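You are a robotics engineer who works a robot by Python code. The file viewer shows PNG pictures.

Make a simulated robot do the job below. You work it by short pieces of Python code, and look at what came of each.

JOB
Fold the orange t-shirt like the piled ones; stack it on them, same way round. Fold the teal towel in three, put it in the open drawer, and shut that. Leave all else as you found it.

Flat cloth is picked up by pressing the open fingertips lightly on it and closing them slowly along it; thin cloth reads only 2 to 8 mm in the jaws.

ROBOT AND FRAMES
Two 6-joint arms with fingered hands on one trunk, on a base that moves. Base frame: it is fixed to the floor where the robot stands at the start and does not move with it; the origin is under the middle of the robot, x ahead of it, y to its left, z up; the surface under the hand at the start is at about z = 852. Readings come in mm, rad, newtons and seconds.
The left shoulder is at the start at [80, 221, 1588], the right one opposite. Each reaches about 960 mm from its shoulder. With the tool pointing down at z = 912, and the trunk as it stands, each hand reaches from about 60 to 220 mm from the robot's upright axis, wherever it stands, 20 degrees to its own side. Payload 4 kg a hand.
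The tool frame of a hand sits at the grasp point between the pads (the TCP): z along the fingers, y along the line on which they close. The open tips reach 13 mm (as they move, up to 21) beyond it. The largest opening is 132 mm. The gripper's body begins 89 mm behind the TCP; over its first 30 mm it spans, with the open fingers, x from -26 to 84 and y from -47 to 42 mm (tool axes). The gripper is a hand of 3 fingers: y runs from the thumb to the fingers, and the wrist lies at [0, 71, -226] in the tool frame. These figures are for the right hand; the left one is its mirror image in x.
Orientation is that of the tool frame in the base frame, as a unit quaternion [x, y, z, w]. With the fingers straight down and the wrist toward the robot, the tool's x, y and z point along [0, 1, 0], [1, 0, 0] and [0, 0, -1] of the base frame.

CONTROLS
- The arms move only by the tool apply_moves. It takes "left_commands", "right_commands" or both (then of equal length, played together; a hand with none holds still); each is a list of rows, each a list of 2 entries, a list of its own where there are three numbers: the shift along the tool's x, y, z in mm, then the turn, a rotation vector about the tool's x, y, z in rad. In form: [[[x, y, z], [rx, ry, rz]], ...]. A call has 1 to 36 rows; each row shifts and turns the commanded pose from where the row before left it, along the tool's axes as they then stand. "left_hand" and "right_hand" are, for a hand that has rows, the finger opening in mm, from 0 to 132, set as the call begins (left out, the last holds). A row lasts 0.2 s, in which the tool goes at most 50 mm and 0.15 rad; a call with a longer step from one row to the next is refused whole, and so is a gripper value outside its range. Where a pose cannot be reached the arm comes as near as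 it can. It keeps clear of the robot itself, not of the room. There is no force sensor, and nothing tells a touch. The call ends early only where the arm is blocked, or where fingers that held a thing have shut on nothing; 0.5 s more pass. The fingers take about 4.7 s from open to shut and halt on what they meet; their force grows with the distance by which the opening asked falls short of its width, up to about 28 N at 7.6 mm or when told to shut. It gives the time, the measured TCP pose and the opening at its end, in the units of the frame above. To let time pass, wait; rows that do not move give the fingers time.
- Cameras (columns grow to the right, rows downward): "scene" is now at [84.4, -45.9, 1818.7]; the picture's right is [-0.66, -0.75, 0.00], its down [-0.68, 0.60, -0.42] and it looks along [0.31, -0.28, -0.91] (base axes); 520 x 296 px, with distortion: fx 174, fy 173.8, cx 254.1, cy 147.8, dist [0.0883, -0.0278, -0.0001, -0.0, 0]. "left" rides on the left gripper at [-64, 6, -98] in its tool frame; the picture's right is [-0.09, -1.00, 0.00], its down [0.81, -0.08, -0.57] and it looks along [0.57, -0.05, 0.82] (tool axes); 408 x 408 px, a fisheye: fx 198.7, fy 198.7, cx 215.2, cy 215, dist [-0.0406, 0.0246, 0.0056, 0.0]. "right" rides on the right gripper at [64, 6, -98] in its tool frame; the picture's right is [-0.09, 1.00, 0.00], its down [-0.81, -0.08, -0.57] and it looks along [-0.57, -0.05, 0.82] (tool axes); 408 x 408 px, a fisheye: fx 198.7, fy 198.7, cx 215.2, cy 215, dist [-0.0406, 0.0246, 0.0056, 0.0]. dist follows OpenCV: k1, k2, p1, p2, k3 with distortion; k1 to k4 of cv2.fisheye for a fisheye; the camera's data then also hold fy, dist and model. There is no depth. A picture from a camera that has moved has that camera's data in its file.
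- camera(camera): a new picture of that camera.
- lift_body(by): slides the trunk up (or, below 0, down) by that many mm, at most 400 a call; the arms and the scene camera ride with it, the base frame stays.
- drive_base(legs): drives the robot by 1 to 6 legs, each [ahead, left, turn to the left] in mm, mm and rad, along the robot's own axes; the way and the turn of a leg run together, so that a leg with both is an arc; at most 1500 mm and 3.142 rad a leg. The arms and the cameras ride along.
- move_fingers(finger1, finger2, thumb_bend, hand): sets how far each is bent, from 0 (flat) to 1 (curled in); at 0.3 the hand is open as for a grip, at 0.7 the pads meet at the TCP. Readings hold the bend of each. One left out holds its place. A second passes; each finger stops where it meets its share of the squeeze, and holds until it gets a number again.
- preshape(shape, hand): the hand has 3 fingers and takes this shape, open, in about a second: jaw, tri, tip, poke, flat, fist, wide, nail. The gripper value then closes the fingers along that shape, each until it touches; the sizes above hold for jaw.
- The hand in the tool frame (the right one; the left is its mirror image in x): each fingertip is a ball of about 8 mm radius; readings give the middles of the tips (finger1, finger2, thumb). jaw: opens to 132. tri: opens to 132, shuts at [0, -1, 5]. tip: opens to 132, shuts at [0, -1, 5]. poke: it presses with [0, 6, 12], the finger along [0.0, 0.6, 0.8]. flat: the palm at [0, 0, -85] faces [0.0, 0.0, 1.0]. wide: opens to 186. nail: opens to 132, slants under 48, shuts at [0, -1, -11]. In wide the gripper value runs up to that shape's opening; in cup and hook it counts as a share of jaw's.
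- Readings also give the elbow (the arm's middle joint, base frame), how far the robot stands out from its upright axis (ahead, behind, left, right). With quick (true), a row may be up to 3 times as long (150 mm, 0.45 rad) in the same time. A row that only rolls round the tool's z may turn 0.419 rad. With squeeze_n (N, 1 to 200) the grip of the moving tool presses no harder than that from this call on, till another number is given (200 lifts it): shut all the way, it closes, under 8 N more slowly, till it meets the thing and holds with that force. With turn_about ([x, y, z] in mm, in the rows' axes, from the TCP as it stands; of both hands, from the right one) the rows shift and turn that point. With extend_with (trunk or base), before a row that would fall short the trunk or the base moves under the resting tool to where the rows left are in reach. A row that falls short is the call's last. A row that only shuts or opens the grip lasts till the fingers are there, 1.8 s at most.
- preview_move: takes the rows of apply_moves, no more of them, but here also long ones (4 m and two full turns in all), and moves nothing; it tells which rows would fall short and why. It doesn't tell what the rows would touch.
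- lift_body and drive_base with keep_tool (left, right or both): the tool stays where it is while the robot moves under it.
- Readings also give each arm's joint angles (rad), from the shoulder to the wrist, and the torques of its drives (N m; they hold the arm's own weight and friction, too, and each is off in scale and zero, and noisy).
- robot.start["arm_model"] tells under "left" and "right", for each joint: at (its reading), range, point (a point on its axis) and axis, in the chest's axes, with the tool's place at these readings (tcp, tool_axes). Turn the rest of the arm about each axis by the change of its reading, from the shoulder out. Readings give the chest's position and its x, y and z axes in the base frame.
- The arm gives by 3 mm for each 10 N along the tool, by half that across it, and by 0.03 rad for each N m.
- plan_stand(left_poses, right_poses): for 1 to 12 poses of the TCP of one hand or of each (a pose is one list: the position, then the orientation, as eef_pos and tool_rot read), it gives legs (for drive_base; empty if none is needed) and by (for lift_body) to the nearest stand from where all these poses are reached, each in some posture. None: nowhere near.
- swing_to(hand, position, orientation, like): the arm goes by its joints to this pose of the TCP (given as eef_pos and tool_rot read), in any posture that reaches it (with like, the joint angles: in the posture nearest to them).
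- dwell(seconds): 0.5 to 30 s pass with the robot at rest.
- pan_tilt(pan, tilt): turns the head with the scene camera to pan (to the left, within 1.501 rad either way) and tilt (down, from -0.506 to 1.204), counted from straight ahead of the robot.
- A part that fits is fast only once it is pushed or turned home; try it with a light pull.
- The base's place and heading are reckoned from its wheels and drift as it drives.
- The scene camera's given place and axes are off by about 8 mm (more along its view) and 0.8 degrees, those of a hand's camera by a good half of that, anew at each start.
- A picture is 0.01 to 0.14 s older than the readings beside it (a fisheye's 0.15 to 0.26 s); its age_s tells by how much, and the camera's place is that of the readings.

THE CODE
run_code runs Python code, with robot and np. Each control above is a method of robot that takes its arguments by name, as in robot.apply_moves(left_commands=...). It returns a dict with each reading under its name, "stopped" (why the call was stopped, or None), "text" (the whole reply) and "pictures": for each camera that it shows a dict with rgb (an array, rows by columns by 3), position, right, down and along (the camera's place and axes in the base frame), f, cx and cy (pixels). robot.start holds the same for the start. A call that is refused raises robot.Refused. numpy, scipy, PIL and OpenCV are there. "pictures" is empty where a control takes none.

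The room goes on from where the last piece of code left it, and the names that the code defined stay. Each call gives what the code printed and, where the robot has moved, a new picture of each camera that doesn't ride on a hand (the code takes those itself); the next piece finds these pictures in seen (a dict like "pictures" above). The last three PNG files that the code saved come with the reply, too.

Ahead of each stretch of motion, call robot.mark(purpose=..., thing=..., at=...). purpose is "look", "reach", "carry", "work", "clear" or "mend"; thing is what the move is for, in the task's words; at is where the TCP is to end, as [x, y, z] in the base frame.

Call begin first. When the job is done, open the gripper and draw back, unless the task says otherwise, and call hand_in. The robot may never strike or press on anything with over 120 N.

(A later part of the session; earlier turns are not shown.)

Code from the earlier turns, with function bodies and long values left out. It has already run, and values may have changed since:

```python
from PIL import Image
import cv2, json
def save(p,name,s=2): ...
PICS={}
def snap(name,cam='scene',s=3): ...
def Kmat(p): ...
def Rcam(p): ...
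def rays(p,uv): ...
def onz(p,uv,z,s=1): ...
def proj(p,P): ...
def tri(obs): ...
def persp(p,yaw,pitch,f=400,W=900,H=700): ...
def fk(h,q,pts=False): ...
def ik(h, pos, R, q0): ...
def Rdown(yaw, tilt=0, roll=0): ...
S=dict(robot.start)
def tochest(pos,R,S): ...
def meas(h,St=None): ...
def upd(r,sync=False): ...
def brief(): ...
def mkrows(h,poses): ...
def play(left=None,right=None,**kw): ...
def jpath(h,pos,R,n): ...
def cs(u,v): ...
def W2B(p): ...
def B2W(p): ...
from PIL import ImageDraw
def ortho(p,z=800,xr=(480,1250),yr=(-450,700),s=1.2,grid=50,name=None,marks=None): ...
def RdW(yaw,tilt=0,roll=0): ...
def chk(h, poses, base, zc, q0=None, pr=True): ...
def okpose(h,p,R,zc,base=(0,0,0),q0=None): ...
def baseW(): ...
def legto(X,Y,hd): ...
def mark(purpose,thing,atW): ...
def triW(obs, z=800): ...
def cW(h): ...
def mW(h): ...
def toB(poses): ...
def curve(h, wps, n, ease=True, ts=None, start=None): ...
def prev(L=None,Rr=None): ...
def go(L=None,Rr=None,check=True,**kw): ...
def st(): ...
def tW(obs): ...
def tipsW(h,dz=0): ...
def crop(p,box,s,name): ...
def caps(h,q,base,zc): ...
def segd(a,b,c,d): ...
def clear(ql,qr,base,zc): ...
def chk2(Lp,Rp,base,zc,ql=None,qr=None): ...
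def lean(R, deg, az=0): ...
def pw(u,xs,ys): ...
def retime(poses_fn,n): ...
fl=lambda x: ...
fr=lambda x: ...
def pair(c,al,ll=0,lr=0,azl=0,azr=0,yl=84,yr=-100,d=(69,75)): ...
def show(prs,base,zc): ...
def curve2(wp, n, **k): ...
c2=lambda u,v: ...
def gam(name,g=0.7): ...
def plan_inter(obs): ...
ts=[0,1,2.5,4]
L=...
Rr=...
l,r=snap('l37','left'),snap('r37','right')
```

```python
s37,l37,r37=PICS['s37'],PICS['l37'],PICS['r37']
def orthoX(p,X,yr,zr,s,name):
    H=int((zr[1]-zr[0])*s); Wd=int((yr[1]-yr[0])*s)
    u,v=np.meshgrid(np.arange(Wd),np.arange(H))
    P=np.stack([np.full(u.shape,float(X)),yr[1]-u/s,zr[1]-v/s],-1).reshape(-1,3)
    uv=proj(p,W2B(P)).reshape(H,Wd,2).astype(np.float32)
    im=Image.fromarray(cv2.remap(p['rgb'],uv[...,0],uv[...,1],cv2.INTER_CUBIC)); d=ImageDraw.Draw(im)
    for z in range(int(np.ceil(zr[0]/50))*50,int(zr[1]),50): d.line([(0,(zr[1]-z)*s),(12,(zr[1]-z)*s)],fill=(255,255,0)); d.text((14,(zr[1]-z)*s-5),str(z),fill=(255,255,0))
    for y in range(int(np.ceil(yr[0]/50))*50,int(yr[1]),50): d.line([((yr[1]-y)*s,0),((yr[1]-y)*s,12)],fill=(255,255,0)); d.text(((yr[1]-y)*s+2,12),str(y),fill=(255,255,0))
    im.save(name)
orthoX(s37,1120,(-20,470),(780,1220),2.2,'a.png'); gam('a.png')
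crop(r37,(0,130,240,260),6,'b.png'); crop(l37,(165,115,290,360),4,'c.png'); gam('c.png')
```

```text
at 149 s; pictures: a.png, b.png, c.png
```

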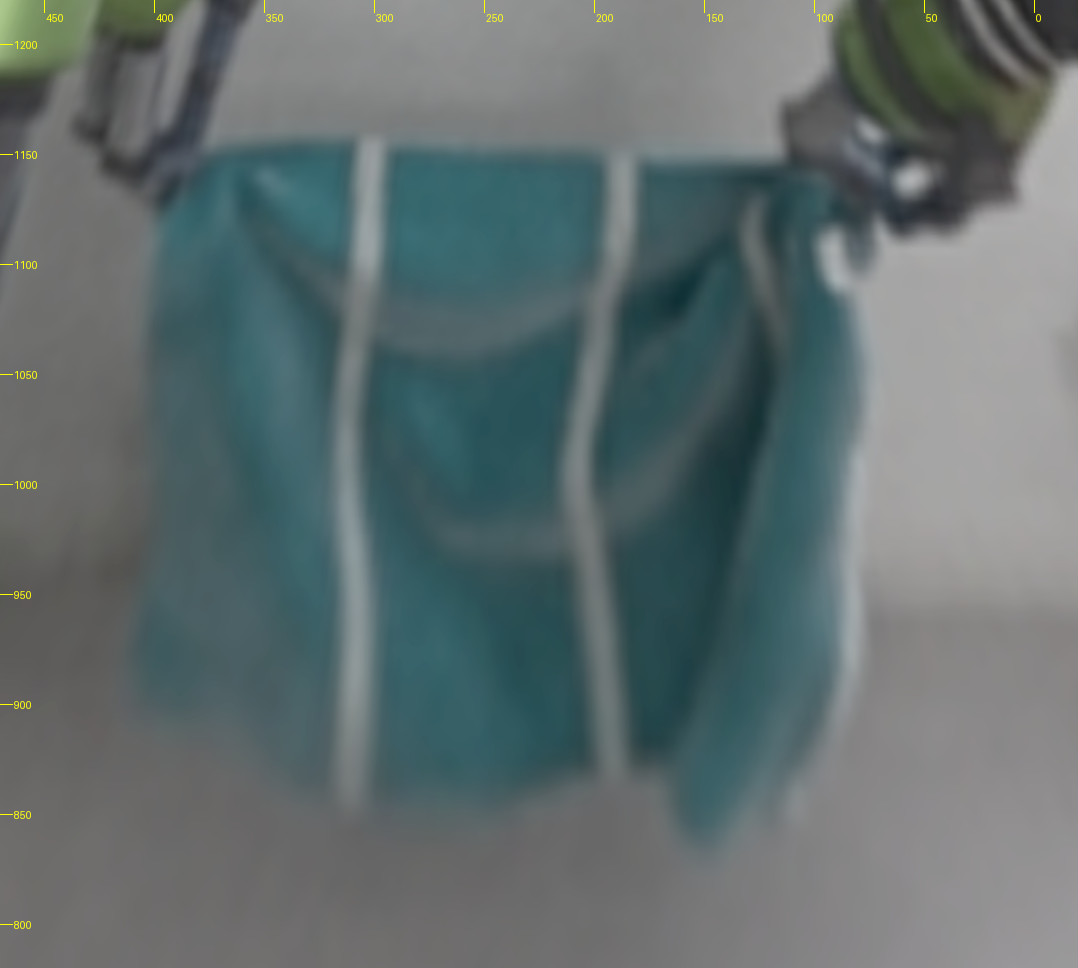

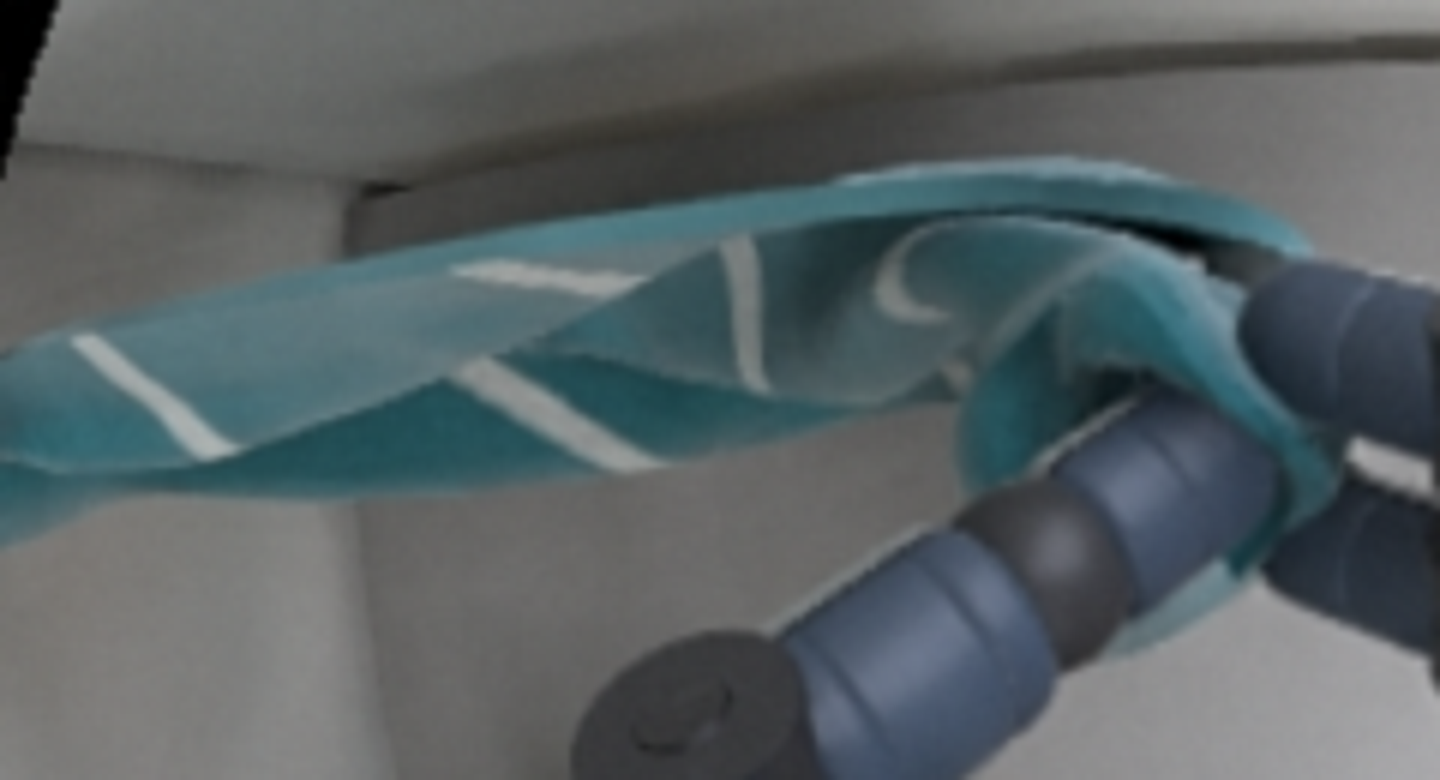

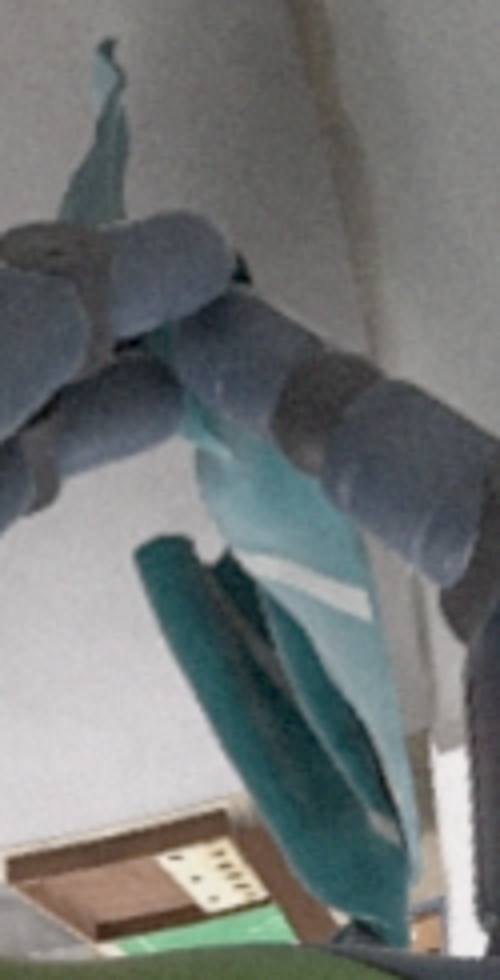

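```python
L=curve('left',[([1110,330,1150],lean(RdW(158),10))],7)
Rr=curve('right',[([1110,-41,1150],lean(RdW(-90),28,0))],7)
a,b=chk2(L[::2],Rr[::2],baseW(),1377,S['left_joint angles'],S['right_joint angles'])
go(L,Rr); st()
l,r=snap('l38','left'),snap('r38','right'); p=snap('s38')
orthoX(p,1110,(-120,400),(780,1220),2.2,'a.png'); gam('a.png')
save(r,'b.png',3); save(l,'c.png'); gam('c.png')
```

```text
[1128.  388. 1150.] [-0.03  0.65  1.88  0.22 -1.69  2.89] 0 | [1110.   54. 1150.] [ 0.03  0.59  1.94  0.82 -1.94  1.88] 0 (254, 'lk', 'hd')
[1122.  368. 1150.] [-0.08  0.64  1.9   0.19 -1.69  2.91] 0 | [1110.   21. 1150.] [ 0.09  0.59  1.94  0.85 -1.97  1.85] 0 (265, 'lk', 'hd')
[1115.  346. 1150.] [-0.12  0.63  1.92  0.15 -1.7   2.94] 0 | [1110.  -15. 1150.] [ 0.17  0.6   1.93  0.88 -2.    1.82] 0 (277, 'lk', 'hd')
[1110.  330. 1150.] [-0.16  0.63  1.93  0.13 -1.7   2.96] 0 | [1110.  -41. 1150.] [ 0.22  0.6   1.92  0.89 -2.01  1.79] 1 (285, 'lk', 'hd')
preview [(12.2, 0.0), (18.9, 0.009)] every row is in reach
left W [1109.66  327.88 1149.  ] err [-0.34 -2.12 -1.  ] roterr 0.008 w 1.2 tips [[-12.2, 7.2, 6.2], [12.1, 12.1, 2.4], [0.3, -1.0, 1.6]] tip z [1134.59 1135.96 1139.56] 
   q [-0.15  0.61  1.97  0.13 -1.73  2.96] tq [ 2.19 16.84  3.25 -0.61  0.29 -0.54]
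right W [1110.64  -40.75 1148.6 ] err [ 0.64  0.25 -1.4 ] roterr 0.007 w 6.3 tips [[12.1, -0.5, 4.4], [-12.3, -1.2, 2.8], [-0.1, -13.8, 0.8]] tip z [1142.48 1132.29 1139.84] 
   q [ 0.2   0.59  1.96  0.89 -2.02  1.81] tq [ 1.34 16.52  4.71 -0.62  0.41 -0.08]
t 154.2 base [464.79 206.98   0.09] chest z 1377.5 stopped None
at 156 s; pictures: scene, a.png, b.png, c.png
```

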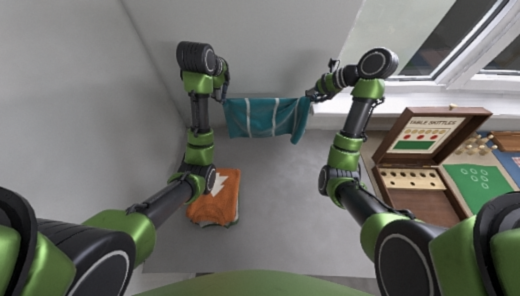

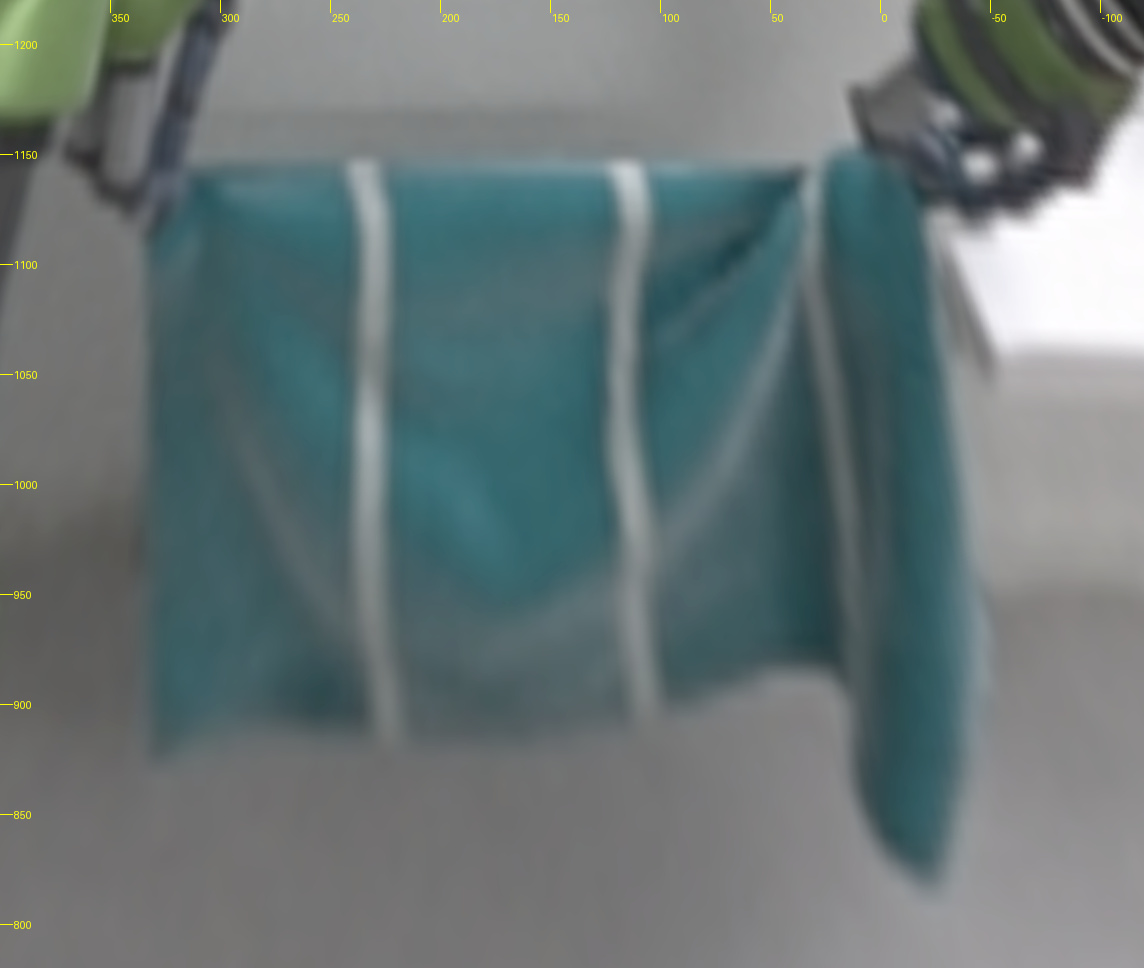

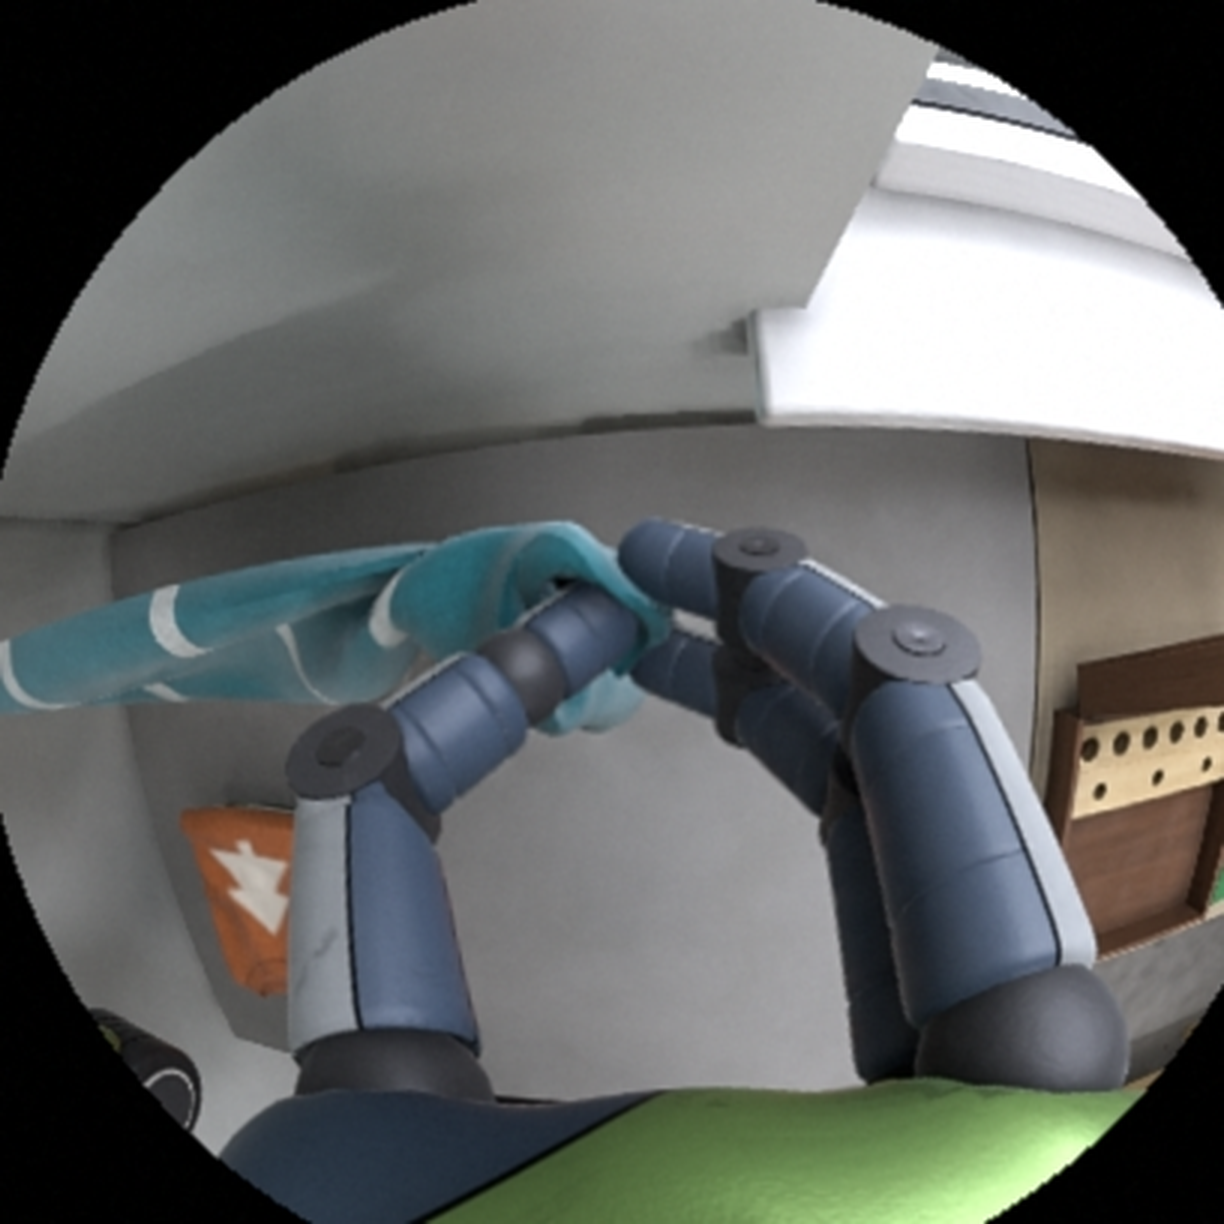

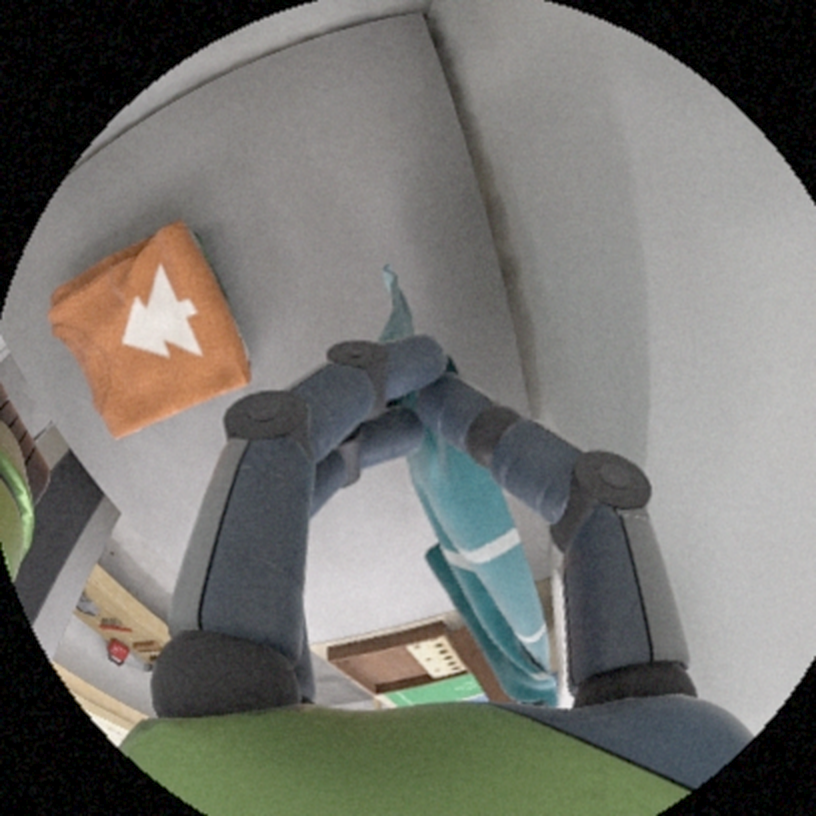

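```python
mark('work','teal towel',[830,222,822])
upd(robot.drive_base(legs=[legto(410,62,0)]),True); st()
ts=[0,1.6,2.3,3.3,5.2,6]
pts=[(1095,1085),(1075,1055),(1010,1005),(870,865),(828,822)]
L=curve('left',[([x,220,z],lean(RdW(160),le)) for (x,z),le in zip(pts,(10,10,10,10,10))],17,ts=ts)
Rr=curve('right',[([x,-143,z+3],lean(RdW(-90),le)) for (x,z),le in zip(pts,(26,26,25,19,16))],17,ts=ts)
a,b=chk2(L[::2],Rr[::2],baseW(),1377,S['left_joint angles'],S['right_joint angles'])
prev(L,Rr)
l,r=snap('l39','left'),snap('r39','right'); p=snap('s39')
orthoX(p,1055,(-270,250),(780,1220),2.2,'a.png'); gam('a.png')
```

```text
left W [1055.82  188.89 1149.1 ] err [0. 0. 0.] roterr 0.0 w 1.1 tips [[-12.2, 7.2, 6.2], [12.1, 12.1, 2.4], [0.3, -1.0, 1.6]] tip z [1134.64 1136.   1139.67] 
   q [-0.15  0.61  1.97  0.13 -1.72  2.96] tq [ 2.67 16.25  3.37 -0.6   0.26 -0.54]
right W [1056.48 -180.05 1148.7 ] err [0. 0. 0.] roterr 0.0 w 6.3 tips [[12.1, -0.5, 4.4], [-12.3, -1.2, 2.8], [-0.1, -13.8, 0.8]] tip z [1142.57 1132.4  1139.97] 
   q [ 0.21  0.59  1.96  0.9  -2.02  1.81] tq [ 1.35 17.07  4.7  -0.53  0.29  0.  ]
t 158.0 base [411.99  63.39  -0.2 ] chest z 1377.5 stopped None
[1068.  196. 1141.] [-0.13  0.62  1.89  0.14 -1.67  2.95] 0 | [1068. -172. 1141.] [ 0.18  0.61  1.88  0.86 -1.97  1.78] 0 (281, 'lk', 'hd')
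[1087.  211. 1118.] [-0.1   0.61  1.82  0.16 -1.59  2.92] 0 | [1088. -154. 1120.] [ 0.14  0.61  1.8   0.81 -1.91  1.74] 0 (278, 'lk', 'hd')
[1095.  220. 1089.] [-0.08  0.57  1.78  0.16 -1.51  2.91] 0 | [1095. -143. 1092.] [ 0.11  0.58  1.75  0.79 -1.86  1.71] 0 (276, 'lk', 'hd')
[1073.  220. 1053.] [-0.08  0.47  1.84  0.16 -1.46  2.91] 0 | [1073. -143. 1056.] [ 0.12  0.48  1.8   0.78 -1.83  1.67] 0 (276, 'lk', 'hd')
[1015.  220. 1010.] [-0.1   0.28  2.    0.15 -1.42  2.91] 0 | [1015. -143. 1013.] [ 0.13  0.3   1.95  0.78 -1.83  1.65] 0 (276, 'lk', 'hd')
[951. 220. 949.] [-0.11  0.04  2.11  0.14 -1.3   2.91] 0 | [ 951. -143.  952.] [ 0.15  0.09  2.04  0.77 -1.79  1.59] 0 (276, 'lk', 'hd')
[891. 220. 887.] [-0.14 -0.18  2.14  0.13 -1.11  2.9 ] 0 | [ 891. -143.  890.] [ 0.17 -0.09  2.07  0.76 -1.72  1.49] 0 (275, 'lk', 'hd')
[852. 220. 846.] [-0.16 -0.31  2.13  0.12 -0.97  2.91] 0 | [ 852. -143.  849.] [ 0.19 -0.2   2.06  0.75 -1.68  1.42] 0 (275, 'lk', 'hd')
[828. 220. 822.] [-0.17 -0.39  2.11  0.12 -0.88  2.91] 0 | [ 828. -143.  825.] [ 0.2  -0.25  2.04  0.74 -1.66  1.38] 0 (275, 'lk', 'hd')
preview [(46.5, 0.009), (46.5, 0.024)] every row is in reach
at 159 s; pictures: scene, r39.png, s39.png, a.png
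```

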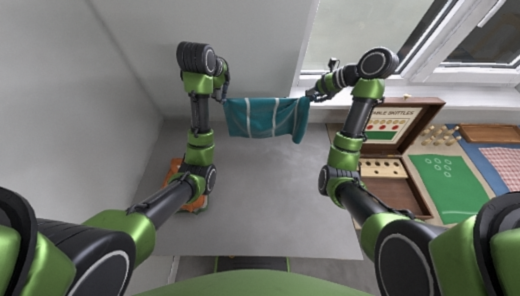

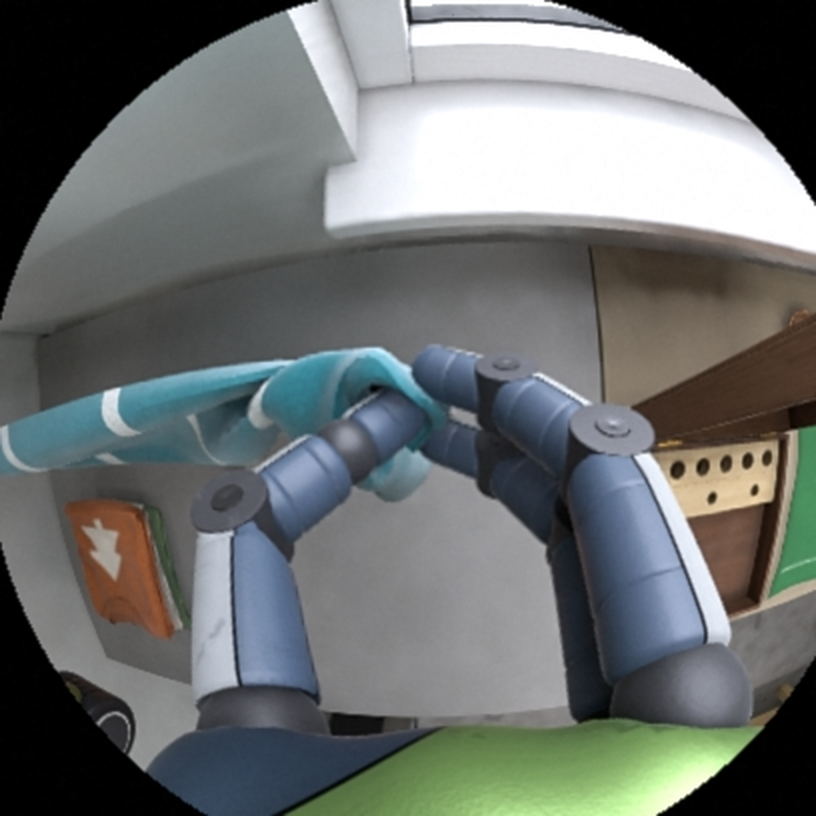

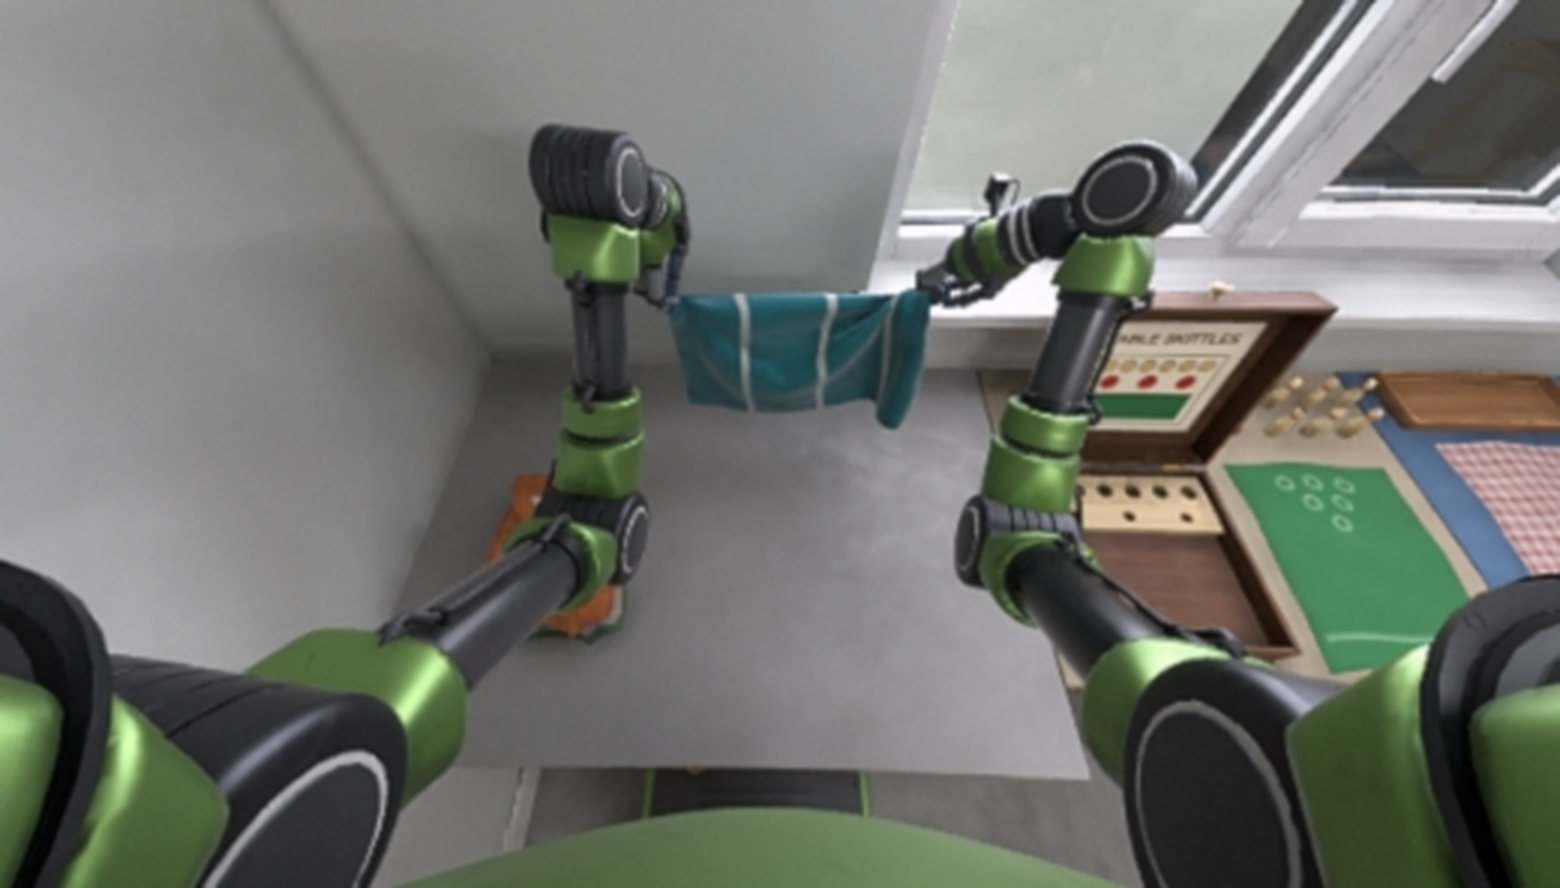

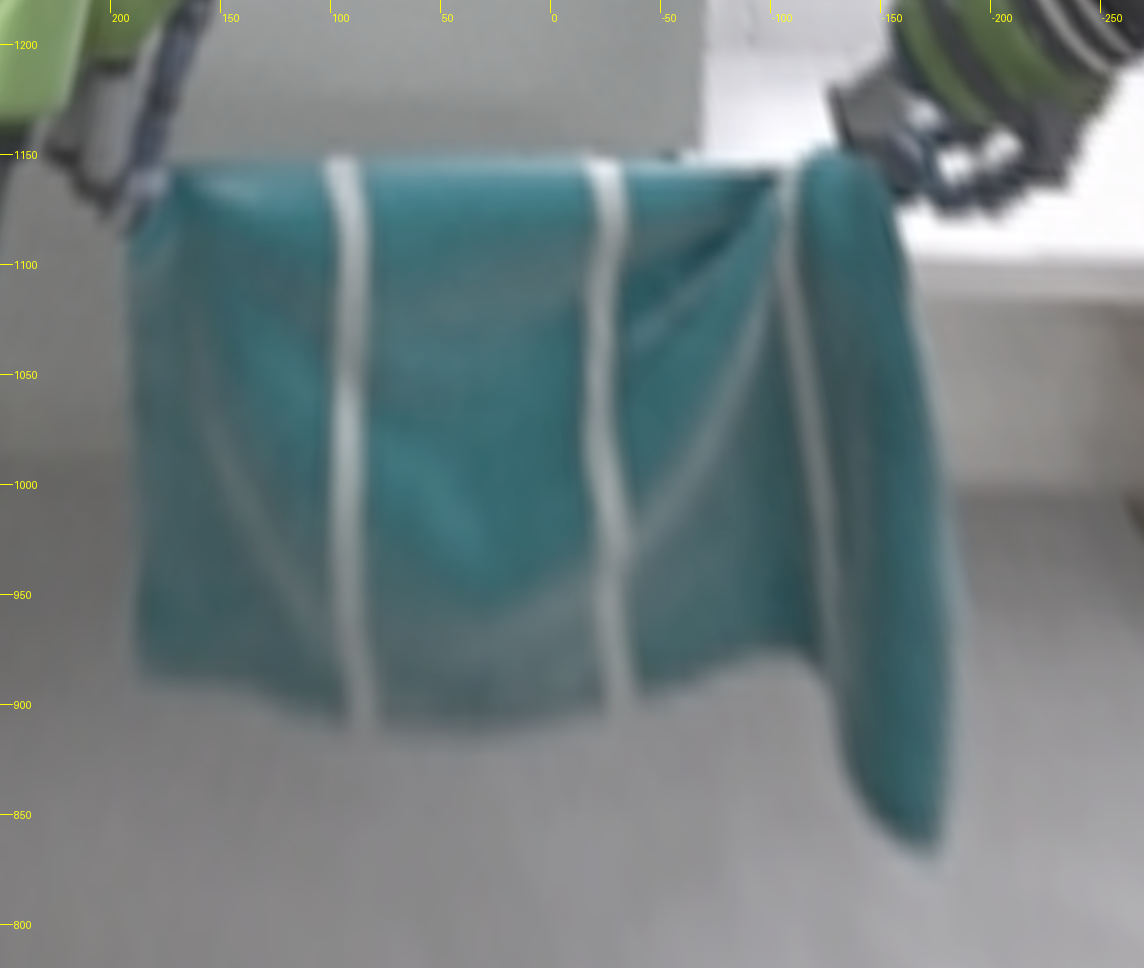

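```python
go(L,Rr,check=False); st()
l,r=snap('l40','left'),snap('r40','right'); p=snap('s40')
ortho(p,804,(720,1220),(-340,300),2,name='a.png'); gam('a.png')
save(r,'b.png'); save(l,'c.png'); gam('c.png')
```

```text
left W [827.89 219.53 822.6 ] err [-0.11 -0.47  0.6 ] roterr 0.005 w 1.2 tips [[-12.2, 7.2, 6.2], [12.3, 11.8, 1.2], [-0.1, -0.7, 2.4]] tip z [808.04 810.68 812.36] 
   q [-0.18 -0.4   2.13  0.1  -0.86  2.93] tq [ 0.41  0.48  4.44 -0.18  0.26 -0.45]
right W [ 828.06 -142.54  827.2 ] err [0.06 0.46 2.2 ] roterr 0.005 w 6.3 tips [[12.1, -0.5, 4.4], [-12.3, -1.2, 2.8], [-0.1, -13.8, 0.8]] tip z [818.37 813.06 818.42] 
   q [ 0.21 -0.27  2.06  0.75 -1.66  1.37] tq [-0.79  1.    4.42 -0.41 -0.36  0.29]
t 167.3 base [411.99  63.39  -0.2 ] chest z 1377.6 stopped None
at 167 s; pictures: scene, a.png, b.png, c.png
```

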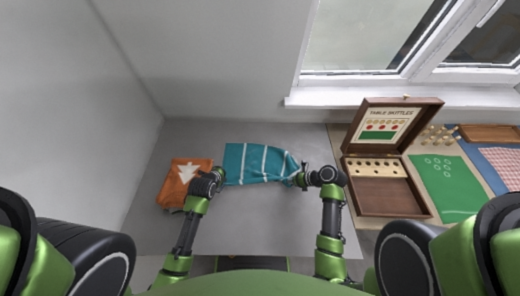

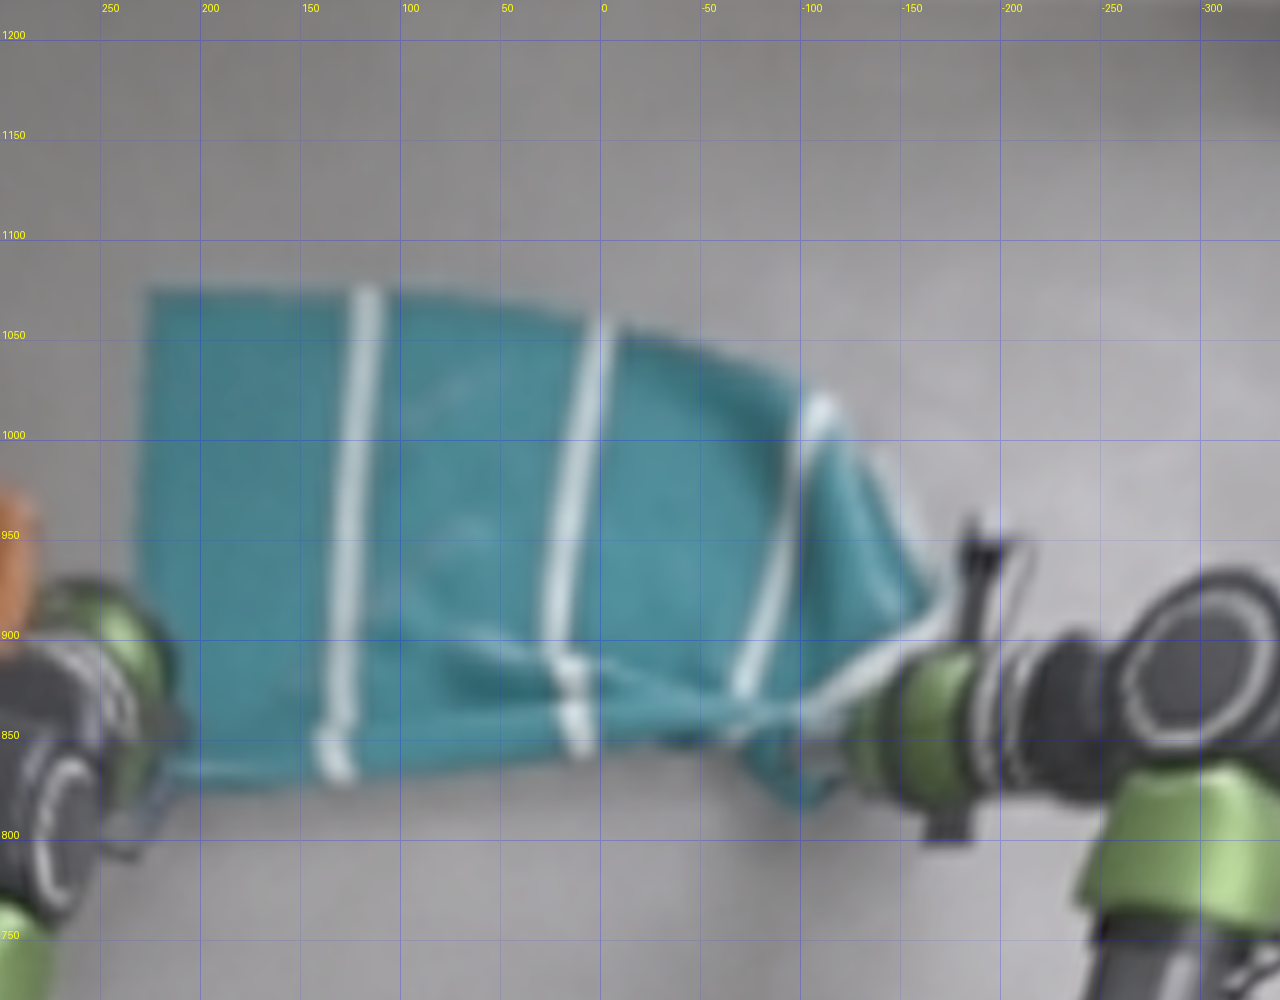

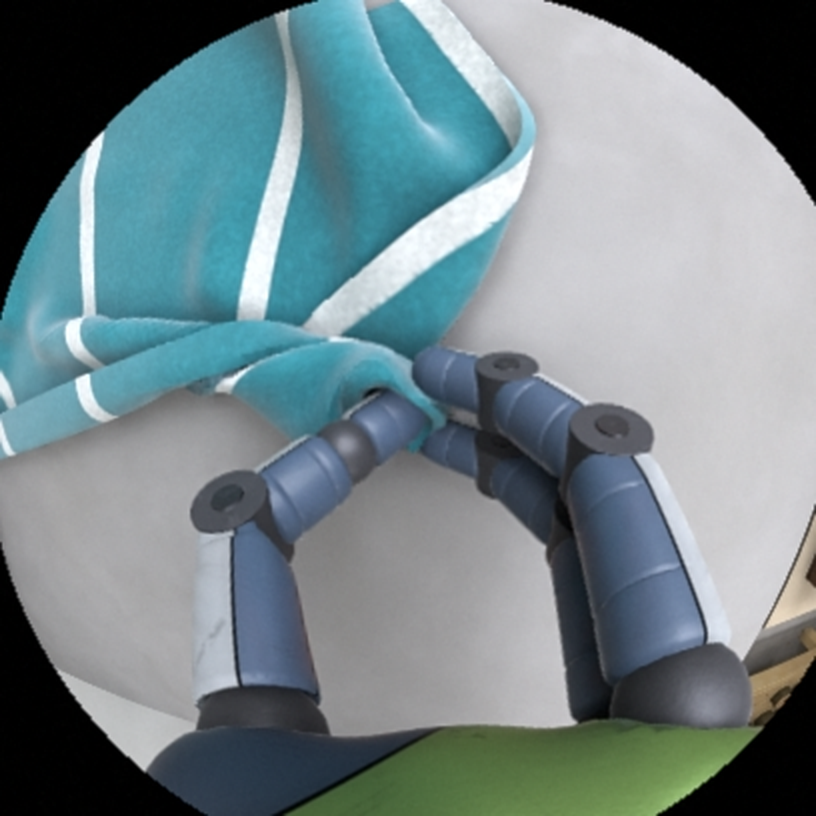

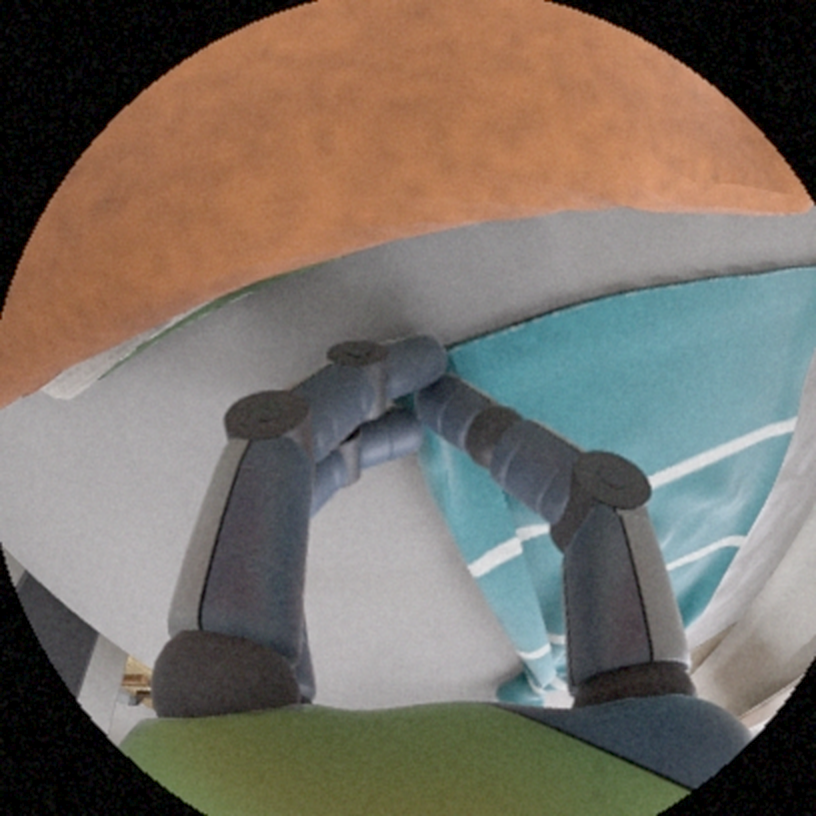

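```python
mark('reach','teal towel',[1050,207,813])
Rr=curve('right',[([828,-146,832],lean(RdW(-90),16))],4,ease=False)
Rr+=curve('right',[([835,-145,885],lean(RdW(-90),18)),([960,40,915],lean(RdW(-96),14,15)),([1048,200,852],lean(RdW(-100),5,0))],16,start=Rr[-1],ts=[0,1,3,5])
chk2([cW('left')]*11,Rr[::2]+[([1050,207,812],lean(RdW(-100),5))],baseW(),1377,S['left_joint angles'],S['right_joint angles'])
go(None,Rr,right_hand=26); st()
l,r=snap('l41','left'),snap('r41','right'); p=snap('s41')
ortho(p,804,(720,1220),(-340,300),2,name='a.png'); gam('a.png')
ortho(r,804,(980,1120),(140,280),6,name='b.png',marks=list(tipsW('right')),grid=25); save(r,'c.png')
```

```text
[828. 220. 822.] [-0.17 -0.39  2.11  0.12 -0.88  2.91] 0 | [ 828. -144.  827.] [ 0.2  -0.25  2.04  0.74 -1.66  1.38] 0 (276, 'lk', 'hd')
[828. 220. 822.] [-0.17 -0.39  2.11  0.12 -0.88  2.91] 0 | [ 828. -145.  830.] [ 0.21 -0.25  2.05  0.74 -1.67  1.39] 0 (277, 'lk', 'hd')
[828. 220. 822.] [-0.17 -0.39  2.11  0.12 -0.88  2.91] 0 | [ 828. -146.  845.] [ 0.21 -0.25  2.09  0.75 -1.7   1.41] 0 (277, 'lk', 'hd')
[828. 220. 822.] [-0.17 -0.39  2.11  0.12 -0.88  2.91] 0 | [ 832. -145.  874.] [ 0.21 -0.23  2.16  0.76 -1.75  1.46] 0 (274, 'lk', 'fi')
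[828. 220. 822.] [-0.17 -0.39  2.11  0.12 -0.88  2.91] 0 | [ 846. -133.  894.] [ 0.17 -0.19  2.18  0.77 -1.76  1.55] 0 (262, 'lk', 'fi')
[828. 220. 822.] [-0.17 -0.39  2.11  0.12 -0.88  2.91] 0 | [896. -61. 908.] [-0.05 -0.04  2.08  0.72 -1.65  1.78] 0 (201, 'lk', 'fi')
[828. 220. 822.] [-0.17 -0.39  2.11  0.12 -0.88  2.91] 0 | [954.  30. 915.] [-0.25  0.15  1.86  0.65 -1.51  1.97] 0 (148, 'hd', 'fi')
[828. 220. 822.] [-0.17 -0.39  2.11  0.12 -0.88  2.91] 0 | [992.  94. 907.] [-0.36  0.32  1.63  0.59 -1.42  2.06] 0 (134, 'hd', 'fi')
[828. 220. 822.] [-0.17 -0.39  2.11  0.12 -0.88  2.91] 0 | [1021.  146.  886.] [-0.44  0.46  1.36  0.56 -1.31  2.1 ] 0 (138, 'lk', 'lk')
[828. 220. 822.] [-0.17 -0.39  2.11  0.12 -0.88  2.91] 0 | [1041.  186.  862.] [-0.48  0.59  1.08  0.55 -1.18  2.1 ] 0 (142, 'hd', 'lk')
[828. 220. 822.] [-0.17 -0.39  2.11  0.12 -0.88  2.91] 0 | [1050  207  812] [-0.51  0.71  0.73  0.6  -0.98  2.  ] 0 (125, 'lk', 'fa')
preview [(57.1, 0.032)] every row is in reach
right fingertips at the last pose, as now bent (base frame): [[-1072.0, 128.0, 849.0], [-1051.0, 116.0, 848.0], [-1067.0, 111.0, 851.0]]
Traceback (most recent call last):
  File "code71", line 6, in <module>
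    go(None,Rr,right_hand=26); st()
    ~~^^^^^^^^^^^^^^^^^^^^^^^
  File "code18", line 30, in go
    if check and not prev(L,Rr): raise RuntimeError('not reachable')
                                 ^^^^^^^^^^^^^^^^^^^^^^^^^^^^^^^^^^^
RuntimeError: not reachable
at 167 s; pictures: scene
```

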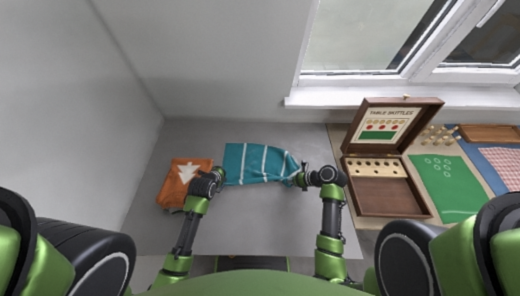

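```python
Rr=curve('right',[([828,-146,832],lean(RdW(-90),16))],4,ease=False)
Rr+=curve('right',[([835,-145,885],lean(RdW(-90),18)),([960,40,915],lean(RdW(-96),14,15)),([1048,200,852],lean(RdW(-100),5,0))],19,start=Rr[-1],ts=[0,1,3.2,5.2])
go(None,Rr,right_hand=26); st()
l,r=snap('l41','left'),snap('r41','right'); p=snap('s41')
ortho(p,804,(720,1220),(-340,300),2,name='a.png'); gam('a.png')
ortho(r,804,(980,1120),(140,280),6,name='b.png',marks=list(tipsW('right')),grid=25); save(r,'c.png')
```

```text
preview [(44.9, 0.028)] every row is in reach
left W [828.06 220.32 822.  ] err [0.06 0.32 0.  ] roterr 0.004 w 1.3 tips [[-12.2, 7.2, 6.2], [12.1, 12.1, 1.6], [-0.1, -0.7, 2.4]] tip z [807.41 809.71 811.76] 
   q [-0.19 -0.4   2.13  0.1  -0.86  2.93] tq [ 0.65 -0.44  5.45  0.12  0.34 -0.34]
right W [1047.52  201.27  852.6 ] err [-0.48  1.27  0.6 ] roterr 0.003 w 26.7 tips [[12.3, 21.1, 4.8], [-11.7, 20.7, 5.2], [-0.7, -22.0, 3.6]] tip z [840.51 838.09 841.32] 
   q [-0.5   0.63  0.99  0.55 -1.14  2.1 ] tq [-1.64 19.49  6.96  0.38  0.34 -0.02]
t 172.6 base [411.99  63.39  -0.2 ] chest z 1377.5 stopped None
at 173 s; pictures: scene, a.png, b.png, c.png
```

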